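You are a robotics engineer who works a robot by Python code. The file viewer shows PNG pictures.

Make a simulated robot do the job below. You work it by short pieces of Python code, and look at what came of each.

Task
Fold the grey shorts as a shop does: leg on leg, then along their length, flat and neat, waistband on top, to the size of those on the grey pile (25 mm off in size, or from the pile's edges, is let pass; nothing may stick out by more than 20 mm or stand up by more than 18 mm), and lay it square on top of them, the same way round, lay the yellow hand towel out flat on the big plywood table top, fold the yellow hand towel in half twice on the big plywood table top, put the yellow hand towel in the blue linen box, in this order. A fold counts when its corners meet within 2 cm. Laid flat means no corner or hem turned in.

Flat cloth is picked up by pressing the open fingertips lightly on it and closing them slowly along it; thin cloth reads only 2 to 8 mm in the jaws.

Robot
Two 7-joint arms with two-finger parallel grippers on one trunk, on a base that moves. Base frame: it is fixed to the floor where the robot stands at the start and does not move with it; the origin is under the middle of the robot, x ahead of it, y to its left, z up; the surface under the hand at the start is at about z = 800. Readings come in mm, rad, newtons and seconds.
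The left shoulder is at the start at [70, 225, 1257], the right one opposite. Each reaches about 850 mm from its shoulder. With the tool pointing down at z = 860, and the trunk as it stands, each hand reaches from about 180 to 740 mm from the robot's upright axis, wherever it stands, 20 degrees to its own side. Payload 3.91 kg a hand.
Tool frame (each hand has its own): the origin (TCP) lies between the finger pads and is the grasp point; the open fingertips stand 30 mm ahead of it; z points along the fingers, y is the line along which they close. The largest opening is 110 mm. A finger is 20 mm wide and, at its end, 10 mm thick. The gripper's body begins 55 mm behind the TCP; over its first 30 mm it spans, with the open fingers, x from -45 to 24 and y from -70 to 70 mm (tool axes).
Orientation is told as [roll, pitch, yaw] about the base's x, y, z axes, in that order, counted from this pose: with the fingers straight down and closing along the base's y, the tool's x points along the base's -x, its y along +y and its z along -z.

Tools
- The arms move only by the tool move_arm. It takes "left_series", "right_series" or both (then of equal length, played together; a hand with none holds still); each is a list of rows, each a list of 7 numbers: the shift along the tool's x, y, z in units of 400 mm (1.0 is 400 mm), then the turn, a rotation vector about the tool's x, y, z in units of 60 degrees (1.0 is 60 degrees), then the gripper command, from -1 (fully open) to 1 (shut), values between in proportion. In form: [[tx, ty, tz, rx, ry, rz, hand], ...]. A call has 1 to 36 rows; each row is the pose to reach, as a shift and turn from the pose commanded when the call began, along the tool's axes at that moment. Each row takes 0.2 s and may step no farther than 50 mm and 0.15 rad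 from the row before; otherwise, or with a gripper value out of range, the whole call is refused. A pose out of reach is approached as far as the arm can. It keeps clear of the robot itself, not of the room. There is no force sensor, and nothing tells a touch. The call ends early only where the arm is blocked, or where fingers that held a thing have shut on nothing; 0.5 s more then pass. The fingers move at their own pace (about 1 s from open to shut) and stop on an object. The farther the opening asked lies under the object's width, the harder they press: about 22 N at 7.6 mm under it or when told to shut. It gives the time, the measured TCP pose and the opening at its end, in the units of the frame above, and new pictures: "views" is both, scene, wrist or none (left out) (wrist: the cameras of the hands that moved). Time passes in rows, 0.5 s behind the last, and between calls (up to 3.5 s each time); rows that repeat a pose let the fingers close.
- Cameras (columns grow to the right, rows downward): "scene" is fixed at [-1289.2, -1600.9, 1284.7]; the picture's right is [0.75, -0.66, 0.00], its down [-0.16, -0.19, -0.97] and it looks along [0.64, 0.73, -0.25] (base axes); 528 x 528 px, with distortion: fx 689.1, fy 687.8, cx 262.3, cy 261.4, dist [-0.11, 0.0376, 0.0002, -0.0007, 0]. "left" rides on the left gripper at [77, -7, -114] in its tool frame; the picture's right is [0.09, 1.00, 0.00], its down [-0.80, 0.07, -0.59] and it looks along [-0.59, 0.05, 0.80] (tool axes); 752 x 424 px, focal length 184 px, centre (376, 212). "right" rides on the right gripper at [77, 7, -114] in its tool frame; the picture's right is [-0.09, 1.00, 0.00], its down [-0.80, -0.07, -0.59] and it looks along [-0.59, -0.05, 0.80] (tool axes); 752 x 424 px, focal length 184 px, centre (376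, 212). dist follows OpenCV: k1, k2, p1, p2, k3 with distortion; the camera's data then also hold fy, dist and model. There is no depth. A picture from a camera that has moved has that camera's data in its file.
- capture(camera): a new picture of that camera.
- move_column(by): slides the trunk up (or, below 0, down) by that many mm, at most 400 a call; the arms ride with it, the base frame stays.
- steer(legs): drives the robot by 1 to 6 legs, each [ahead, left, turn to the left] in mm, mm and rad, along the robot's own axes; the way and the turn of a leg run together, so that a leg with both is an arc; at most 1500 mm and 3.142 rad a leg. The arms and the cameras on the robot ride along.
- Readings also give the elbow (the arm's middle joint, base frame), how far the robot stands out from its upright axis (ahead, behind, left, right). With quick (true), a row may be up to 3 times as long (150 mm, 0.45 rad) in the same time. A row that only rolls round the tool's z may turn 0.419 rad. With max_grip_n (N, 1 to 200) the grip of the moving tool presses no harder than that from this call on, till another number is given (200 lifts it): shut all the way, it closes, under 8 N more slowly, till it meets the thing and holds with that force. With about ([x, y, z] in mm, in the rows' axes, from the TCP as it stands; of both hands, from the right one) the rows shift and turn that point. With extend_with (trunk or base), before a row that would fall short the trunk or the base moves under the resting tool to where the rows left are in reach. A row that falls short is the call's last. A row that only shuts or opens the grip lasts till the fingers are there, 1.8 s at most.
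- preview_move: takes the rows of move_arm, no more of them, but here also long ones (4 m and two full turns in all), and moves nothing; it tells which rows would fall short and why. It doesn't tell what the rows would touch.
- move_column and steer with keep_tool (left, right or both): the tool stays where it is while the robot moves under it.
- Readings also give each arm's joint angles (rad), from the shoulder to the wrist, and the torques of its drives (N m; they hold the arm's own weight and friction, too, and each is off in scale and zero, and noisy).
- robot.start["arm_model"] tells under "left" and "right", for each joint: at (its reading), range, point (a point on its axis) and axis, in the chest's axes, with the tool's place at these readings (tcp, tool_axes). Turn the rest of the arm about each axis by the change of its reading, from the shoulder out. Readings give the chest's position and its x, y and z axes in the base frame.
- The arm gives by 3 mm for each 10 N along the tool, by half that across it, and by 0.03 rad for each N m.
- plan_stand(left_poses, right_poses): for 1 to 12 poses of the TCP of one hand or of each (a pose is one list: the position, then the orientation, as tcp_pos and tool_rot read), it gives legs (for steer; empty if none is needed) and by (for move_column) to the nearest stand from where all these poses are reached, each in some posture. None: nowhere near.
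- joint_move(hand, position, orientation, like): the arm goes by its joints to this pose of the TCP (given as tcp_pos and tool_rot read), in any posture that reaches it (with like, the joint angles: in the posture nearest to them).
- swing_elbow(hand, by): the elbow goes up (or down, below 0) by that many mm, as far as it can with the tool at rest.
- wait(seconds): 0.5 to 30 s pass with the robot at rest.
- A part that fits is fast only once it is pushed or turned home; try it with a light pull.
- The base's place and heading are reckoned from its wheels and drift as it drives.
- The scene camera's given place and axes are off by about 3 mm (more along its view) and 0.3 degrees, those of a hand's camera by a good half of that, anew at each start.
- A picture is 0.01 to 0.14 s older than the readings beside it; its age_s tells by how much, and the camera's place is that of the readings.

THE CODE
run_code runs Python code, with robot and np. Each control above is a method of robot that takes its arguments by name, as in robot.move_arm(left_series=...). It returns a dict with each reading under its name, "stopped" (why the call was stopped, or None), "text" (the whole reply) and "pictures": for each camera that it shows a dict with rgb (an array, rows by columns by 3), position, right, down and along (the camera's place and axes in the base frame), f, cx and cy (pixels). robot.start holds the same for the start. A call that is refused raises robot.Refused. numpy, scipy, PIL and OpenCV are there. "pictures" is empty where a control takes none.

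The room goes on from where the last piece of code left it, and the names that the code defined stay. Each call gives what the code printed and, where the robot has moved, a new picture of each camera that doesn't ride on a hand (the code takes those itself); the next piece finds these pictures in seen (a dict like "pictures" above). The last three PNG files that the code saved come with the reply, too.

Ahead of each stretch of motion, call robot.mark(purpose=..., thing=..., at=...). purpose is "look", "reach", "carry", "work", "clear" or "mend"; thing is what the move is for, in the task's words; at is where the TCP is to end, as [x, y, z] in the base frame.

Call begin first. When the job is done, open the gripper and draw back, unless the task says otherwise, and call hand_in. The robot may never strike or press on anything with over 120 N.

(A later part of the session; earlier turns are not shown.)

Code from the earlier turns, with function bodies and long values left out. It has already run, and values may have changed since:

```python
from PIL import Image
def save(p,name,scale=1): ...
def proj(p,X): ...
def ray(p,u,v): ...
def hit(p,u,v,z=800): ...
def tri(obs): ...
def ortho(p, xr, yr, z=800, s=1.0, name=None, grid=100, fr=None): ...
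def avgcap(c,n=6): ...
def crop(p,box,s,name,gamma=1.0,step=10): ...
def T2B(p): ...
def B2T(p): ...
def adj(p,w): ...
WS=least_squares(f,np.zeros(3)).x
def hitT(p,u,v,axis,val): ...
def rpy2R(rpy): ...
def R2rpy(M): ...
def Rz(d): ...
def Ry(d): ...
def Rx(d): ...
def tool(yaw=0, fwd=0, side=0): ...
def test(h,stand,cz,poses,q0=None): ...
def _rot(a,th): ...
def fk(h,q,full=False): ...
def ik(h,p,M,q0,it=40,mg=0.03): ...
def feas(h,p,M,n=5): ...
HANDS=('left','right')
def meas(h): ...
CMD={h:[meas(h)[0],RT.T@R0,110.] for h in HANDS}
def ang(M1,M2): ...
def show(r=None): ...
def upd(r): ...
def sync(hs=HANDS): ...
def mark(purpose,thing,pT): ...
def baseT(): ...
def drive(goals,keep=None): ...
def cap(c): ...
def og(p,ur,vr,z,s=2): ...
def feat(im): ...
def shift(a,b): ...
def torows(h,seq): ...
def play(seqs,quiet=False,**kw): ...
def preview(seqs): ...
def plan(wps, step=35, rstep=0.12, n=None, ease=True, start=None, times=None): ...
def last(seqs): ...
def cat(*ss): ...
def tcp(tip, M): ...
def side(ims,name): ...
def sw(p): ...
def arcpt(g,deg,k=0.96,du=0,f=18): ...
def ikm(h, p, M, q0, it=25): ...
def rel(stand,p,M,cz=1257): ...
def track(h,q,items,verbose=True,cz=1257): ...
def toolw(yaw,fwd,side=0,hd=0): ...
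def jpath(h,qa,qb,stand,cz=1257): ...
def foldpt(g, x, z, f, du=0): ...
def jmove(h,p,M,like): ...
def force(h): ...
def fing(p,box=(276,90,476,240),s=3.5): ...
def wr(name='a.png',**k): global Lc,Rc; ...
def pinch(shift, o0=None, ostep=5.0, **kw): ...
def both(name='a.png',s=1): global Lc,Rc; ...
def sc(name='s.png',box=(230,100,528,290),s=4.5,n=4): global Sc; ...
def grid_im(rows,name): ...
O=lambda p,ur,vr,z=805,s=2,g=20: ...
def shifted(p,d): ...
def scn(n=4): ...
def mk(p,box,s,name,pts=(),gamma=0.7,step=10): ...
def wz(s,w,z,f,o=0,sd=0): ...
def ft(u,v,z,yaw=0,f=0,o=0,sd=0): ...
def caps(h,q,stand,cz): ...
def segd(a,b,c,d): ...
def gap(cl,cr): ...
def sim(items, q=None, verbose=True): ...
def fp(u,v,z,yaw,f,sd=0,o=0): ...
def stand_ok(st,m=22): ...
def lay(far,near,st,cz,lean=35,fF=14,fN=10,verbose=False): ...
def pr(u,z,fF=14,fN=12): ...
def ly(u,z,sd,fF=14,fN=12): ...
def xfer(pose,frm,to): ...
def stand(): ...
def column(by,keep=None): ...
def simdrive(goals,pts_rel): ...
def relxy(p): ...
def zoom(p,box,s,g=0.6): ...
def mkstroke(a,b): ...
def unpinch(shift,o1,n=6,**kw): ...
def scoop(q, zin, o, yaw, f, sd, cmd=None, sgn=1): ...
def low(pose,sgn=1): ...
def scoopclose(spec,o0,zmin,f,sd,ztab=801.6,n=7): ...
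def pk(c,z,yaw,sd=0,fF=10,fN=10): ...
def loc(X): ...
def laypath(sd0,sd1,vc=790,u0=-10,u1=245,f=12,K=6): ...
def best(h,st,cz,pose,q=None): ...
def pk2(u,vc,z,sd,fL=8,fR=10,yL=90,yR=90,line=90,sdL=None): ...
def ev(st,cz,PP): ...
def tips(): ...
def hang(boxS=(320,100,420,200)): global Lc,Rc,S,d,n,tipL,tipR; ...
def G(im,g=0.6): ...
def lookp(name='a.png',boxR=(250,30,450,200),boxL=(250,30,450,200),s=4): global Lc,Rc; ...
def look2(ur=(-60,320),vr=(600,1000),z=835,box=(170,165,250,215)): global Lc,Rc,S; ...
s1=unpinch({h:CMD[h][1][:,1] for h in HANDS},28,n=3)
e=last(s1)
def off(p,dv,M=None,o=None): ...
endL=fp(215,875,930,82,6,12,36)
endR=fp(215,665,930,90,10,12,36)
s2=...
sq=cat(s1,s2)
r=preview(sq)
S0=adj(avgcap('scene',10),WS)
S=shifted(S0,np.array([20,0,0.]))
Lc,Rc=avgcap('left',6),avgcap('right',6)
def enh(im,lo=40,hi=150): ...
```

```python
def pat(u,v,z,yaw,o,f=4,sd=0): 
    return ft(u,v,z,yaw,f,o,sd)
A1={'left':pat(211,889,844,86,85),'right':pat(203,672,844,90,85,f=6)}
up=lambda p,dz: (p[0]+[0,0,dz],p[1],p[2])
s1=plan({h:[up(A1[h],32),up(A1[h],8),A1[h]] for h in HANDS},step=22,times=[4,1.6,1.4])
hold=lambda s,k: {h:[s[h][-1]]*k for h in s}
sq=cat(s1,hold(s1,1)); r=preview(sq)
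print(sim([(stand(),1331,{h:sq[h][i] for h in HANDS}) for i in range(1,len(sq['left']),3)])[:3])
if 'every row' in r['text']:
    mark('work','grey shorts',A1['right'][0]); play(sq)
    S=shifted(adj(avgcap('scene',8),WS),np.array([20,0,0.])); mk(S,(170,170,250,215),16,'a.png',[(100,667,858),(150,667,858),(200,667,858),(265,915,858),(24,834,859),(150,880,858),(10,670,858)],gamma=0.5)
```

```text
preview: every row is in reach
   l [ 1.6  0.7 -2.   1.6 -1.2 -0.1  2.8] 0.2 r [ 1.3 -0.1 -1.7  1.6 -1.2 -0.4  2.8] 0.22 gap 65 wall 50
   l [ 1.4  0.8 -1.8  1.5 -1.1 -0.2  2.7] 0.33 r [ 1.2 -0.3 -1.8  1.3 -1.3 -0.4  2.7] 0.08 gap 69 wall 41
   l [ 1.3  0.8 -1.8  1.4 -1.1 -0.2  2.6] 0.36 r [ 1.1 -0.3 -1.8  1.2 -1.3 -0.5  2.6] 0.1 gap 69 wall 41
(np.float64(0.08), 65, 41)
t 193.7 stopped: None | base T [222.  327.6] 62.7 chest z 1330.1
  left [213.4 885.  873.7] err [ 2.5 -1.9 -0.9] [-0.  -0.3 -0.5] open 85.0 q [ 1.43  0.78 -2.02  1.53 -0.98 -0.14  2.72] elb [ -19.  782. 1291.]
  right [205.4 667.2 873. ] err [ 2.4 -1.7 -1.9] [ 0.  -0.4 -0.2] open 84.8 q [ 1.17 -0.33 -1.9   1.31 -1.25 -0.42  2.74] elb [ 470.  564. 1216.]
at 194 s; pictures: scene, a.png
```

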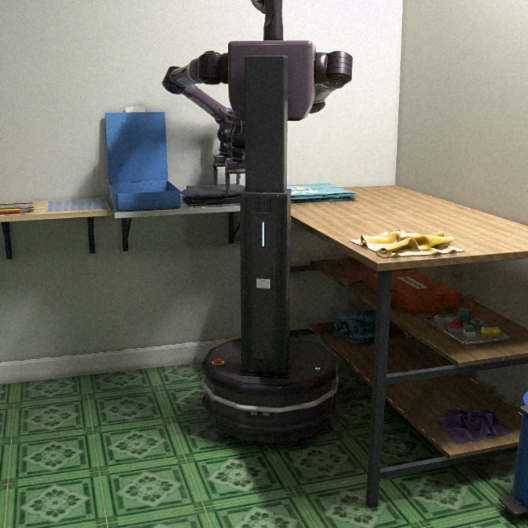

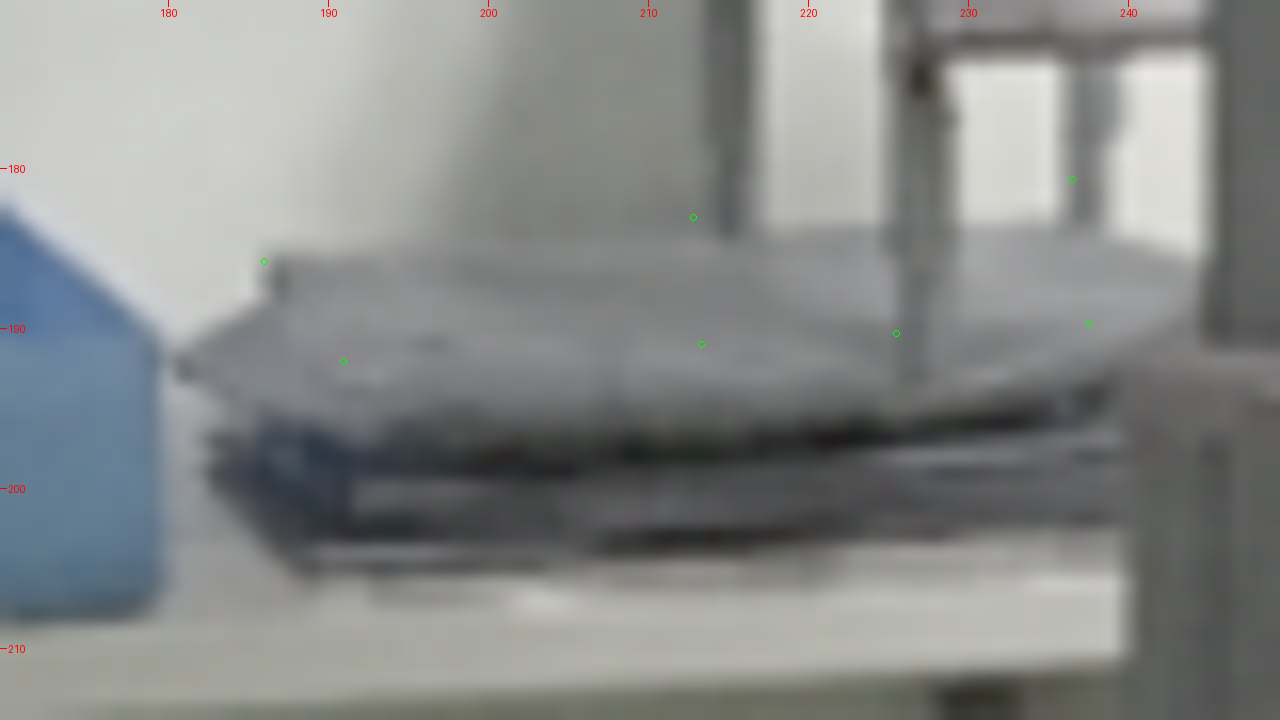

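```python
A1b={h:up(A1[h],-5) for h in HANDS}
s=plan({h:[A1b[h]] for h in HANDS},n=2); play(cat(s,hold(s,1)))
A2={'left':pat(68,838,837,90,75),'right':pat(235,735,839,90,36,f=8)}
s2=plan({h:[up(A1b[h],34),up(A2[h],42)] for h in HANDS},step=26,times=[2,4])
r=preview(s2); print(sim([(stand(),1331,{h:s2[h][i] for h in HANDS}) for i in range(1,len(s2['left']),2)]+[(stand(),1331,A2)])[:3])
REF=[(100,667,858),(150,667,858),(200,667,858),(265,915,858),(24,834,859),(150,880,858),(10,670,858)]
def prof(name='a.png'):
    global S
    S=shifted(adj(avgcap('scene',8),WS),np.array([20,0,0.])); mk(S,(170,170,250,215),16,name,REF,gamma=0.5)
if 'every row' in r['text']: play(s2); prof()
```

```text
t 194.4 stopped: None | base T [222.  327.6] 62.7 chest z 1330.3
  left [213.4 885.2 870.9] err [ 2.5 -1.7  1.3] [-0.  -0.2 -0.4] open 85.0 q [ 1.42  0.78 -2.02  1.52 -0.98 -0.14  2.71] elb [ -17.  782. 1289.]
  right [205.5 667.2 870.4] err [ 2.5 -1.6  0.5] [ 0.2 -0.4 -0.1] open 84.7 q [ 1.17 -0.33 -1.9   1.3  -1.24 -0.42  2.73] elb [ 469.  563. 1215.]
preview: every row is in reach
   l [ 1.3  0.8 -1.8  1.5 -1.1 -0.2  2.6] 0.34 r [ 1.1 -0.3 -1.8  1.3 -1.3 -0.5  2.7] 0.09 gap 69 wall 41
   l [ 1.4  0.9 -1.8  1.6 -1.1 -0.2  2.7] 0.33 r [ 1.2 -0.3 -1.8  1.3 -1.3 -0.4  2.7] 0.09 gap 61 wall 45
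   l [ 1.3  1.1 -1.8  1.7 -1.1 -0.2  2.6] 0.35 r [ 1.2 -0.3 -1.8  1.3 -1.3 -0.4  2.6] 0.1 gap 25 wall 68
   l [ 1.2  1.3 -1.7  1.9 -1.1 -0.3  2.5] 0.37 r [ 1.2 -0.3 -1.8  1.2 -1.3 -0.4  2.5] 0.11 gap 61 wall 90
   l [ 1.   1.3 -1.5  1.8 -1.  -0.3  2.5] 0.45 r [ 1.  -0.3 -1.6  1.  -1.3 -0.6  2.3] 0.13 gap 61 wall 88
(np.float64(0.09), 25, 41)
t 197.0 stopped: None | base T [222.  327.6] 62.7 chest z 1331.2
  left [ 69.6 834.5 907.5] err [ 1.6 -1.4 -2.1] [ 0.1 -0.4 -0.3] open 73.8 q [ 1.51  1.32 -2.06  1.92 -1.   -0.26  2.58] elb [-157.  706. 1316.]
  right [236.9 728.4 909. ] err [ 1.9 -2.4 -3.1] [-0.1 -0.3 -0.2] open 35.9 q [ 1.26 -0.28 -1.8   1.25 -1.27 -0.36  2.61] elb [ 489.  570. 1240.]
at 197 s; pictures: scene, a.png
```

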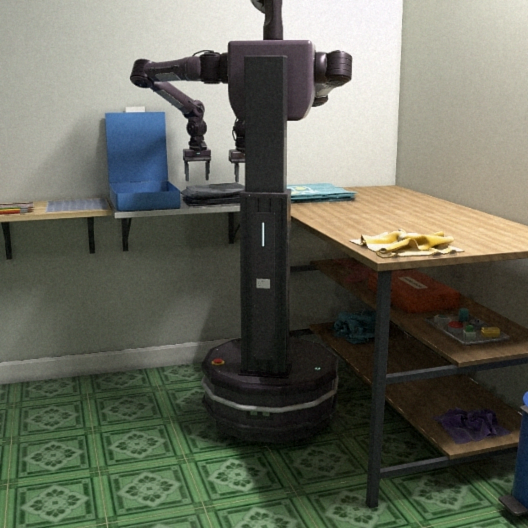

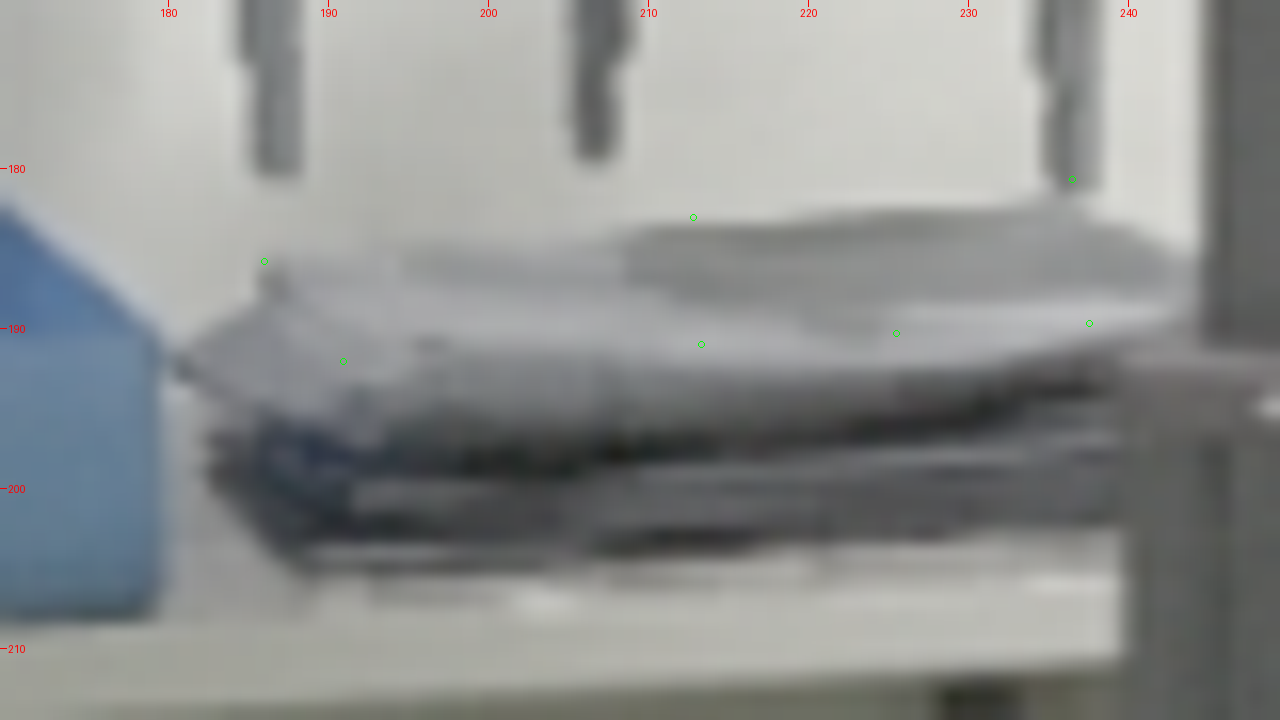

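```python
L7,R7=Lc,Rc
Lc,Rc=avgcap('left',8),avgcap('right',8)
a=enh(mk(Lc,(200,0,520,230),4.5,'t.png',gamma=1),30,160).rotate(180); a.save('b.png')
enh(mk(Rc,(290,30,590,230),4.8,'t.png',gamma=1),30,160).rotate(180).save('c.png')
side([G(O(Lc,(-40,300),(620,980),z=850,s=2.1),.7),G(O(Rc,(-40,300),(620,980),z=850,s=2.1),.7)],'a.png')
print(B2T(Lc['position']),B2T(Rc['position']))
```

```text
[  75.78656031  748.95006327 1015.7       ] [ 229.2223178   636.24248445 1012.2       ]
at 197 s; pictures: t.png, c.png, a.png
```

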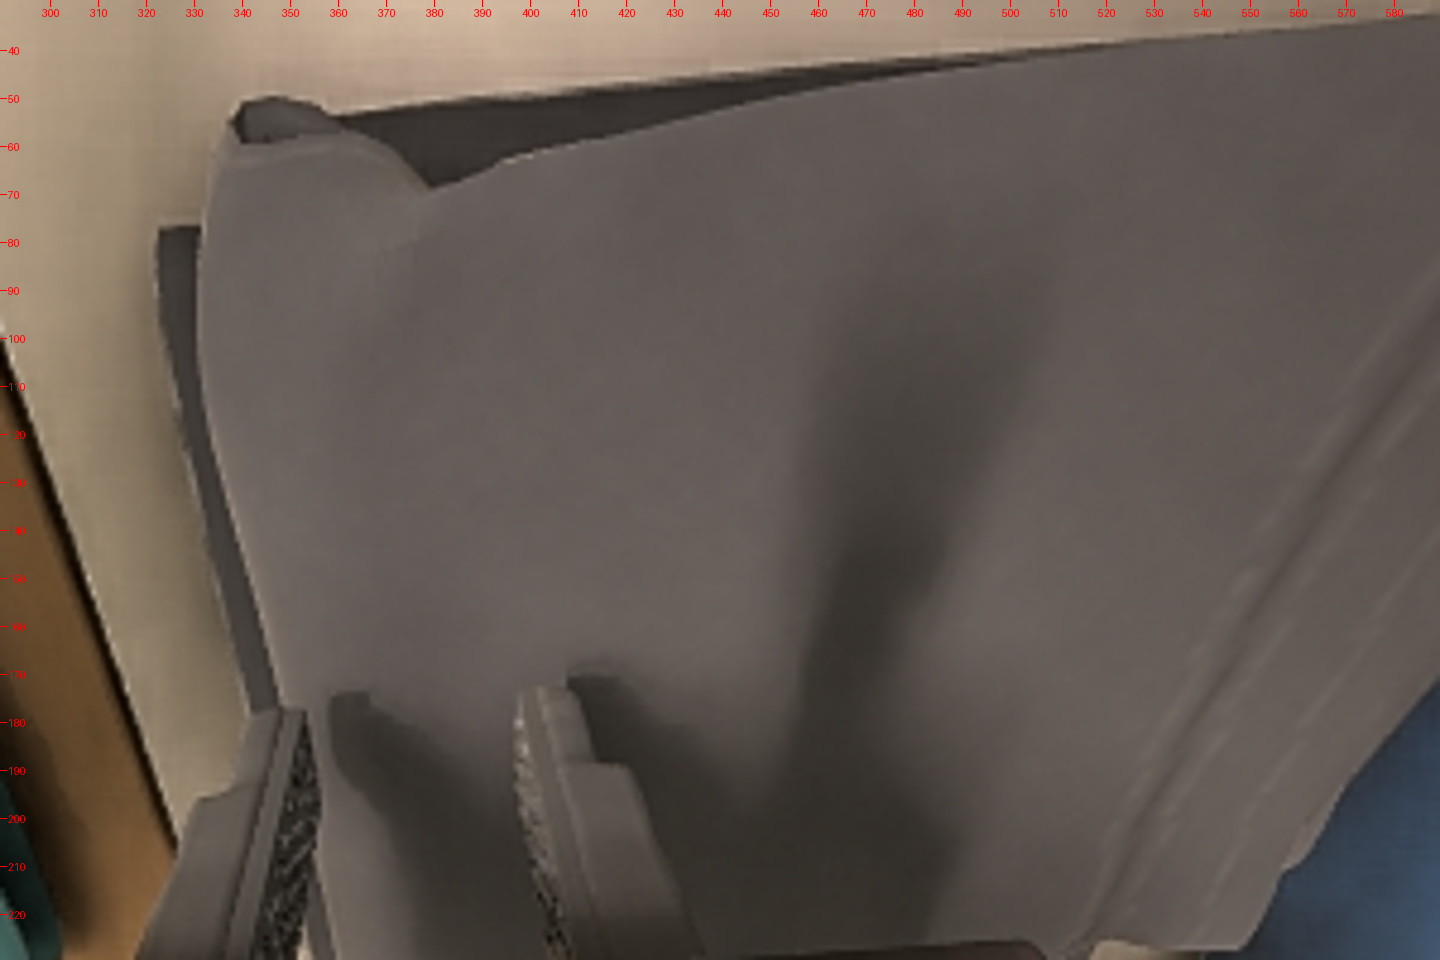

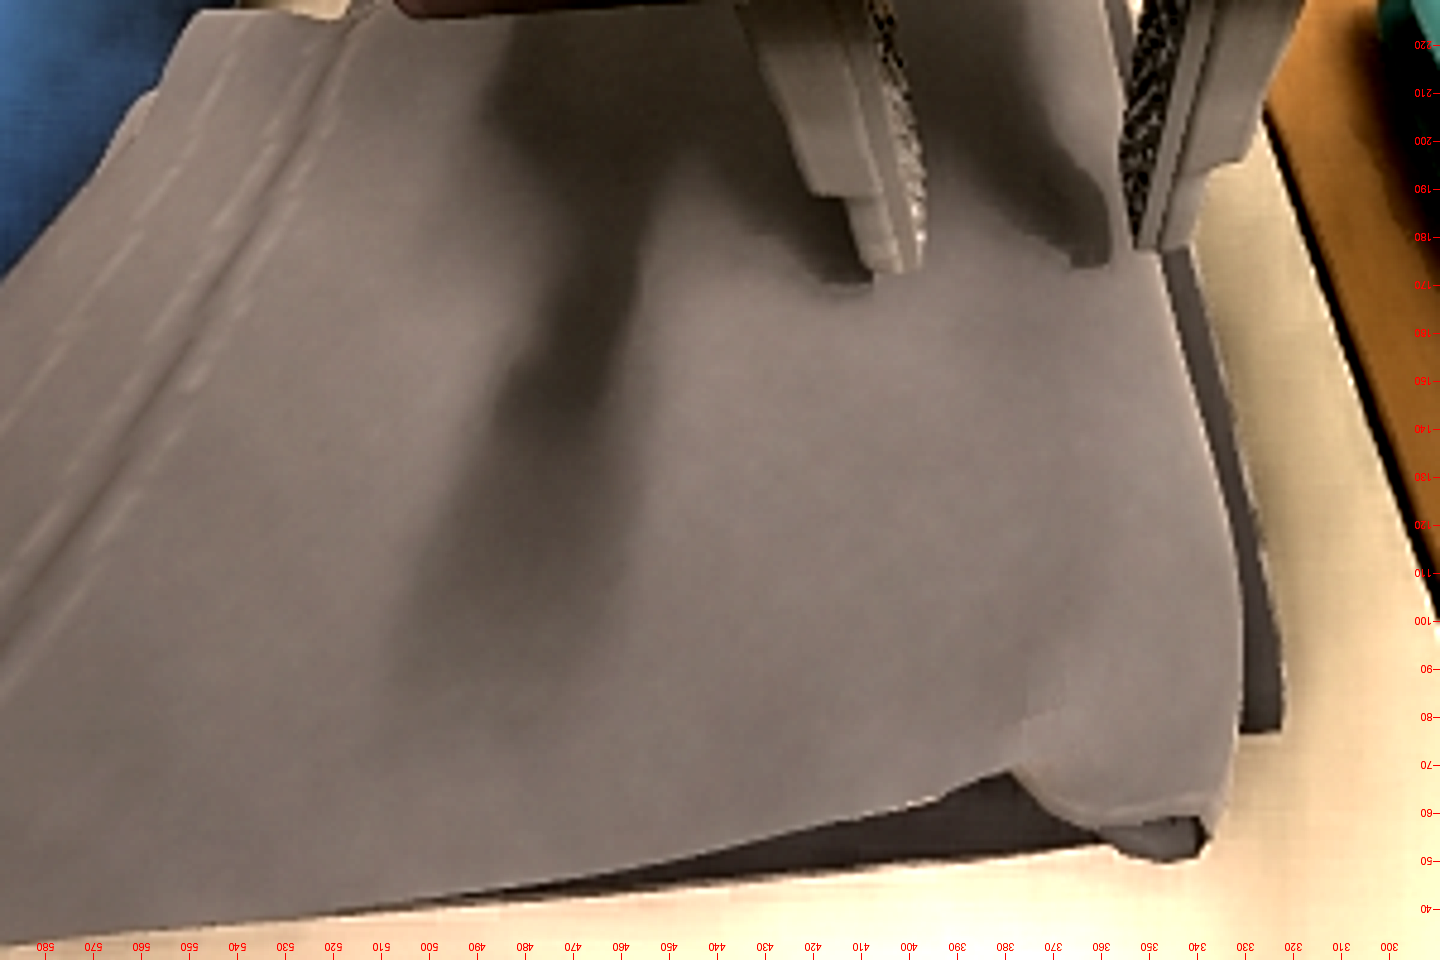

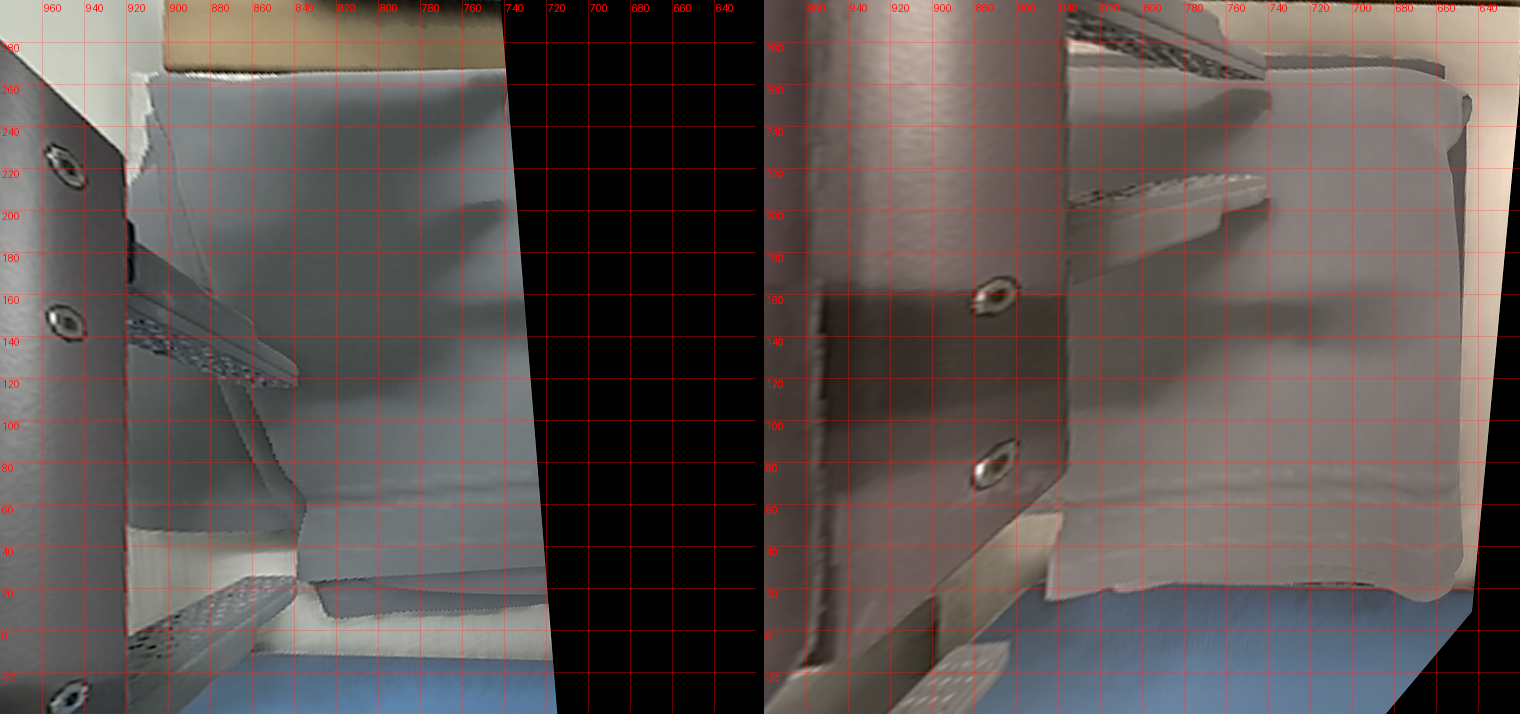

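```python
enh(mk(Lc,(370,0,520,190),6,'t.png',gamma=1),40,170).rotate(180).save('b.png')
enh(O(Lc,(-30,90),(710,880),z=822,s=7,g=10),40,170).save('a.png')
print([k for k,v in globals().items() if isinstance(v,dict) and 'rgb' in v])
```

```text
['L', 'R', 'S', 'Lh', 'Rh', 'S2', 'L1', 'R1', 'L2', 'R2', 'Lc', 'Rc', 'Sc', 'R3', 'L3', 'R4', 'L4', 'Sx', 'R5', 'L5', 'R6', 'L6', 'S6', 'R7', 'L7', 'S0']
at 197 s; pictures: t.png, b.png, a.png
```

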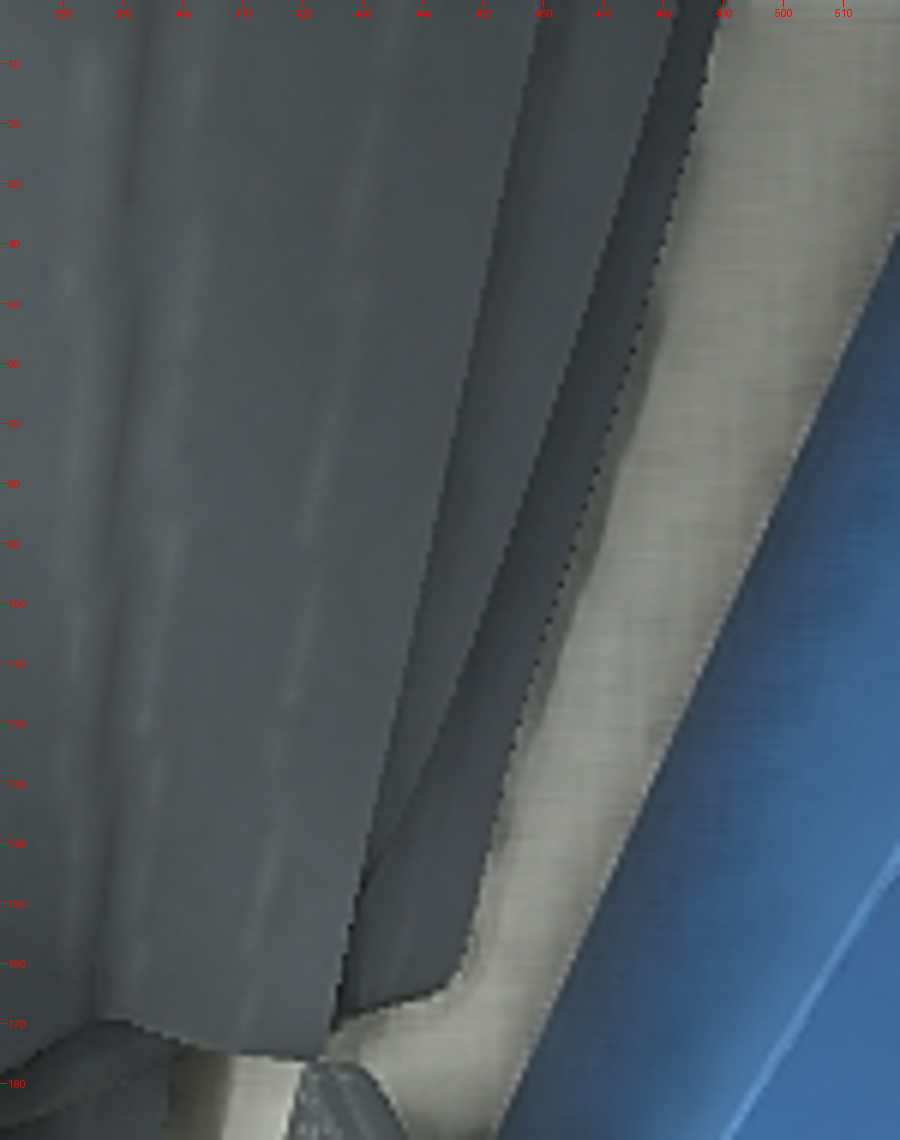

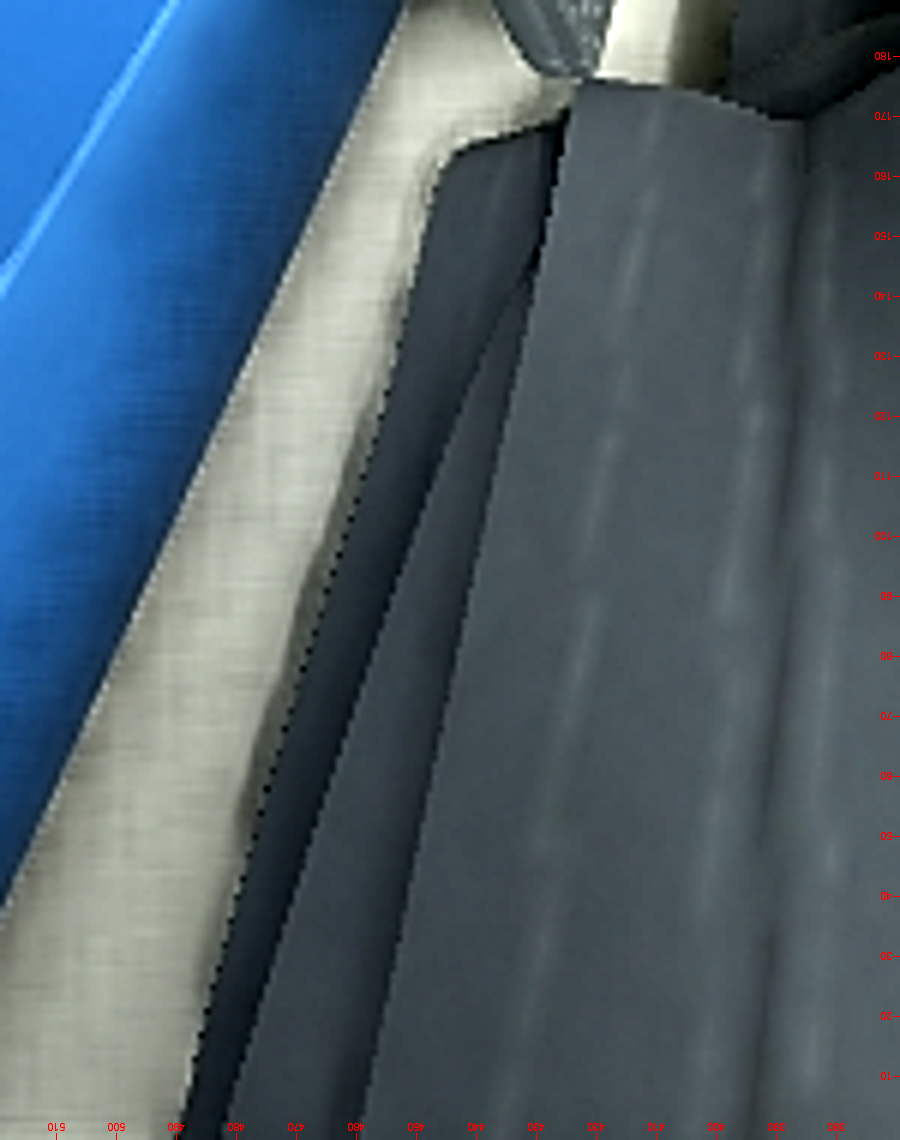

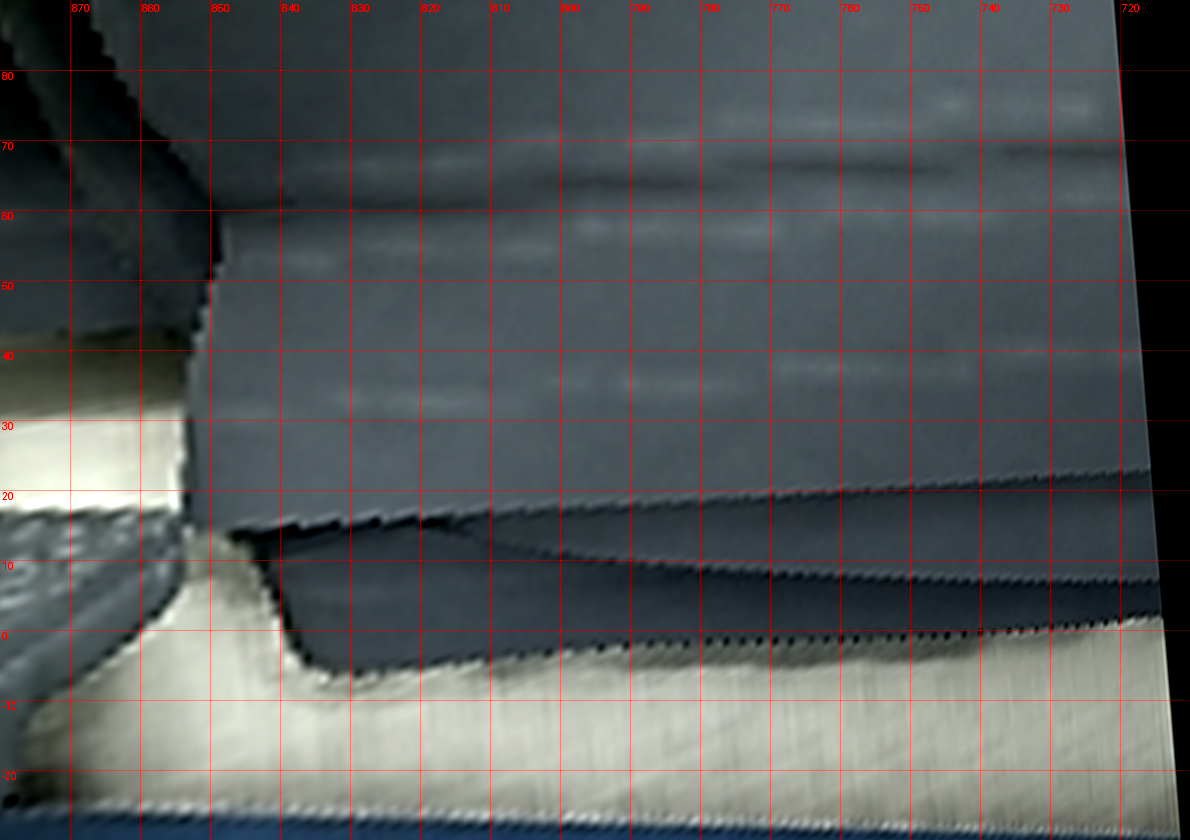

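```python
for nm,obs in [('low',[(Lc,446.5,163),(Rc,557,210)]),('low+S',[(Lc,446.5,163),(S,180.5,192.5)]),('top',[(Lc,423,176),(Rc,548,227)]),('top+S',[(Lc,423,176),(S,186.3,185.7)]),('seam',[(Lc,385.5,169.3),(Rc,513,226)])]:
    X,e=tri(obs); print(nm,B2T(X).round(1),e)
enh(mk(Rc,(490,150,610,240),10,'t.png',gamma=1),40,150).save('b.png')
enh(mk(R7,(440,90,540,230),7,'t.png',gamma=1),30,140).save('c.png')
mk(S,(176,180,206,206),36,'a.png',gamma=0.5,step=2)
```

```text
low [ -3.1 831.5 831.4] [array([-0.9,  0.8]), array([ 0.9, -0.6])]
low+S [ -2.1 829.3 833.4] [array([-0.6, -0.4]), array([-0.2, -0.1])]
top [ 26.  833.6 858.7] [array([-0.1,  0.1]), array([ 0.1, -0.1])]
top+S [ 25.4 833.4 859.4] [array([0.6, 0.4]), array([0.1, 0.1])]
seam [ 62.7 835.5 850.4] [array([-1.2,  1.4]), array([ 1., -1.])]
at 197 s; pictures: t.png, c.png, a.png
```

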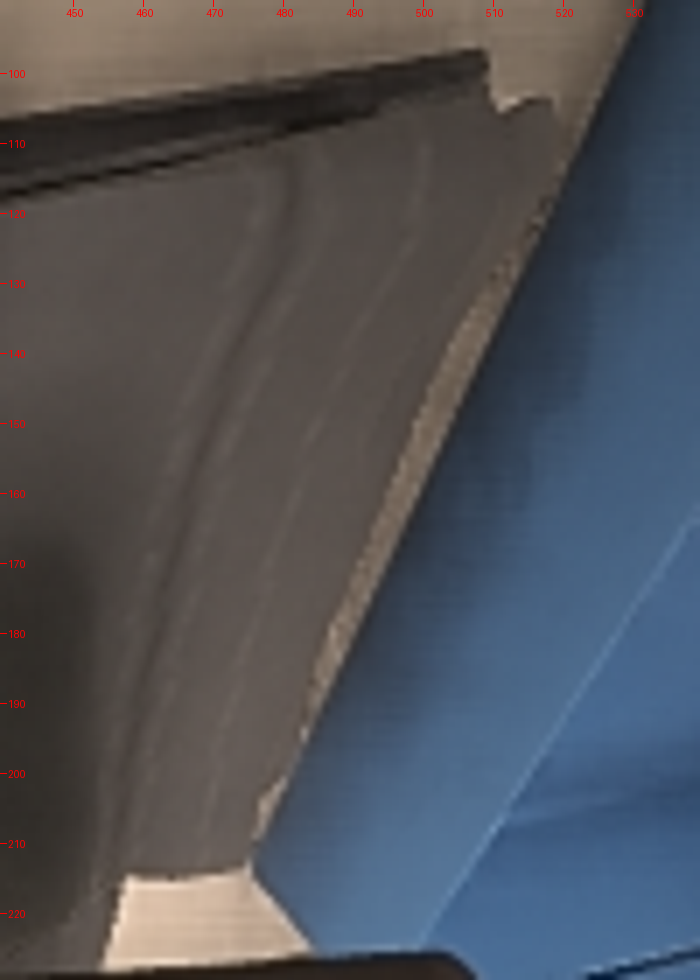

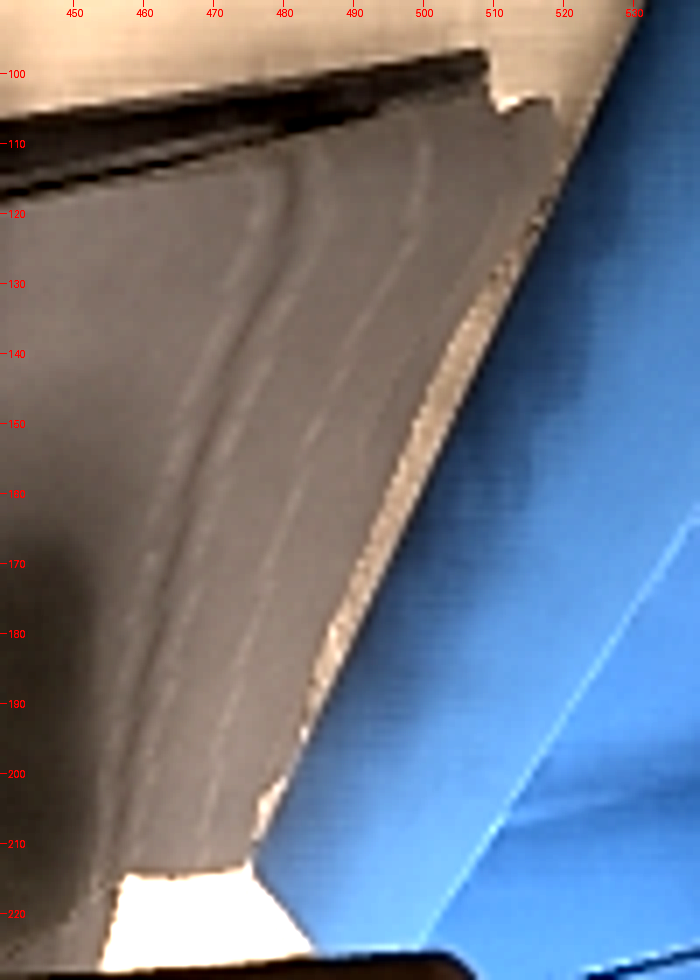

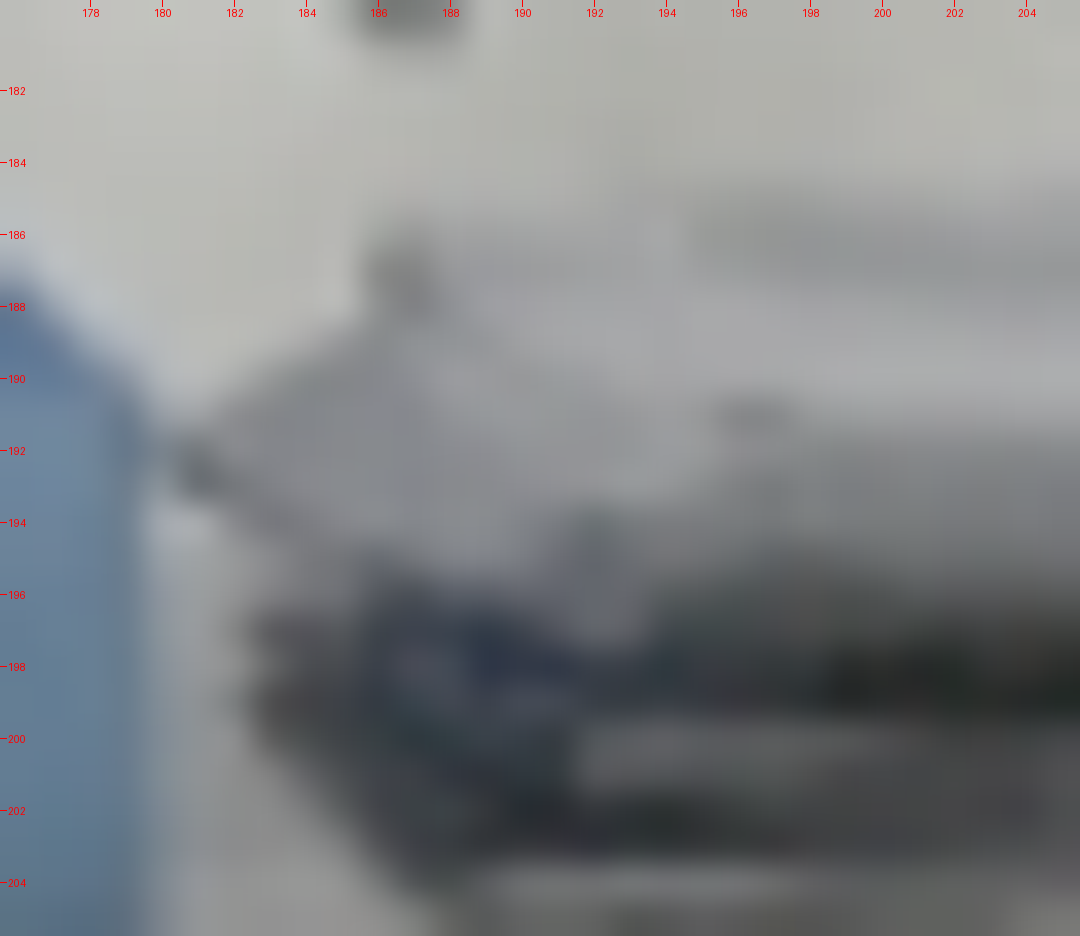

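```python
B=pat(35,818,835,90,0,f=3)
s=plan({'left':[up(pat(42,824,835,90,10,f=3),34),up(B,10),B]},step=14,times=[3,2,2])
mark('work','grey shorts',B[0]); play(s)
z0=meas('left')[0][2]-CMD['left'][0][2]
Lc=avgcap('left',4); enh(O(Lc,(-30,110),(730,880),z=836,s=6,g=10),30,170).save('b.png'); prof()
```

```text
t 198.9 stopped: None | base T [221.9 327.5] 62.7 chest z 1331.5
  left [ 37.7 815.8 868.6] err [ 2.7 -0.7  3.1] [ 0.5 -0.5 -0.3] open 0.0 q [ 1.4   1.36 -2.1   1.88 -0.86 -0.27  2.47] elb [-167.  694. 1309.]
  right [237.6 727.7 909.3] err [ 2.6 -3.2 -2.8] [-0.1 -0.3 -0.2] open 35.9 q [ 1.26 -0.28 -1.8   1.25 -1.26 -0.36  2.61] elb [ 489.  570. 1241.]
at 199 s; pictures: scene, b.png, a.png
```

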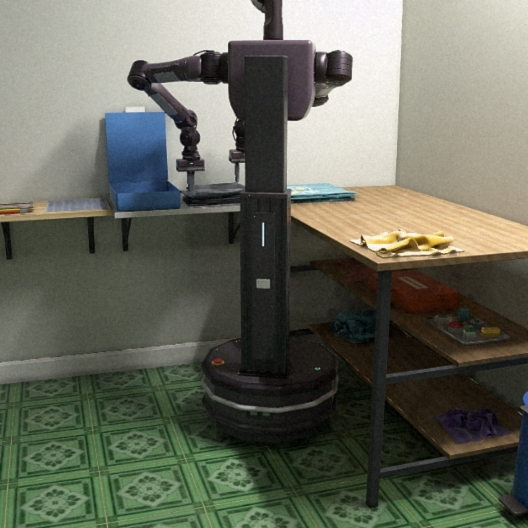

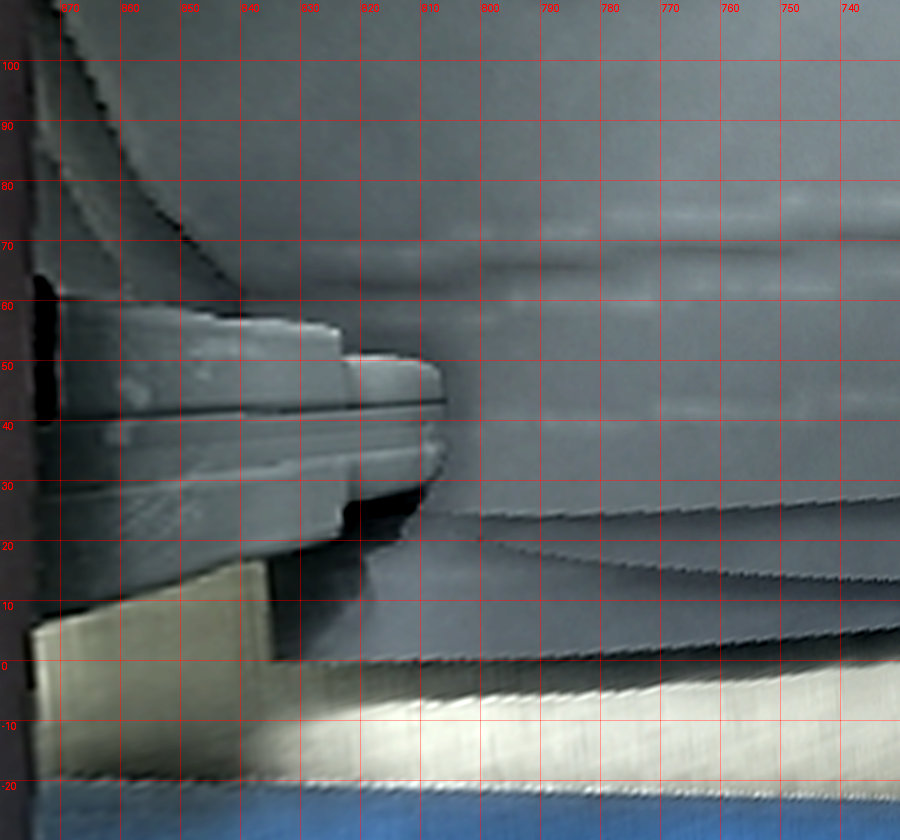

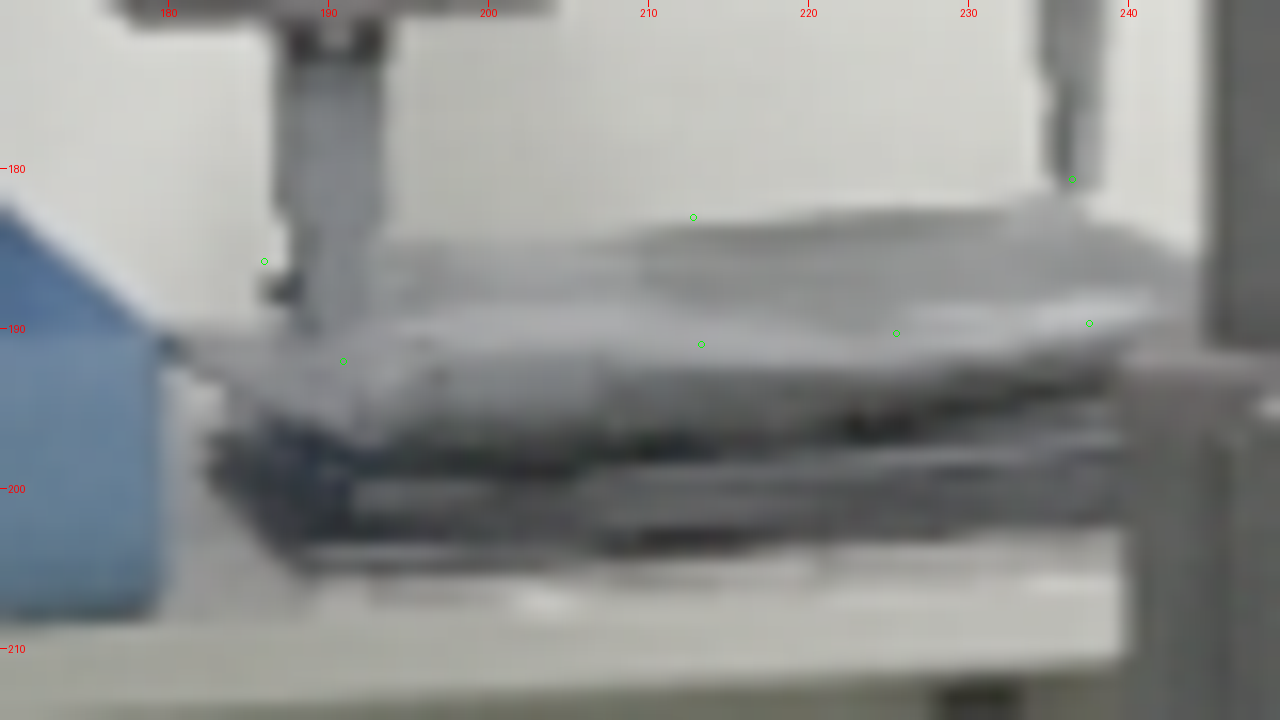

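```python
B1=up(B,3.3); B2=(B1[0]+[-19,0,-0.5],B1[1],0)
s=cat(plan({'left':[B1]},n=1),plan({'left':[B2]},n=5,start={'left':B1}))
play(s)
Lc,Rc=avgcap('left',4),avgcap('right',4); enh(O(Lc,(-30,110),(730,880),z=836,s=6,g=10),30,170).save('b.png'); prof()
side([G(O(Lc,(-40,300),(620,980),z=850,s=2.1),.7),G(O(Rc,(-40,300),(620,980),z=850,s=2.1),.7)],'c.png')
```

```text
t 200.4 stopped: None | base T [222.  327.6] 62.7 chest z 1331.2
  left [ 21.  815.9 868.4] err [ 5.  -0.6  0.1] [ 0.4 -0.8 -0.5] open 0.0 q [ 1.4   1.42 -2.1   1.88 -0.84 -0.26  2.42] elb [-178.  682. 1311.]
  right [237.7 728.3 909.2] err [ 2.7 -2.5 -2.9] [-0.1 -0.2 -0.2] open 35.9 q [ 1.26 -0.28 -1.8   1.25 -1.27 -0.36  2.61] elb [ 489.  570. 1241.]
at 200 s; pictures: scene, b.png, a.png, c.png
```

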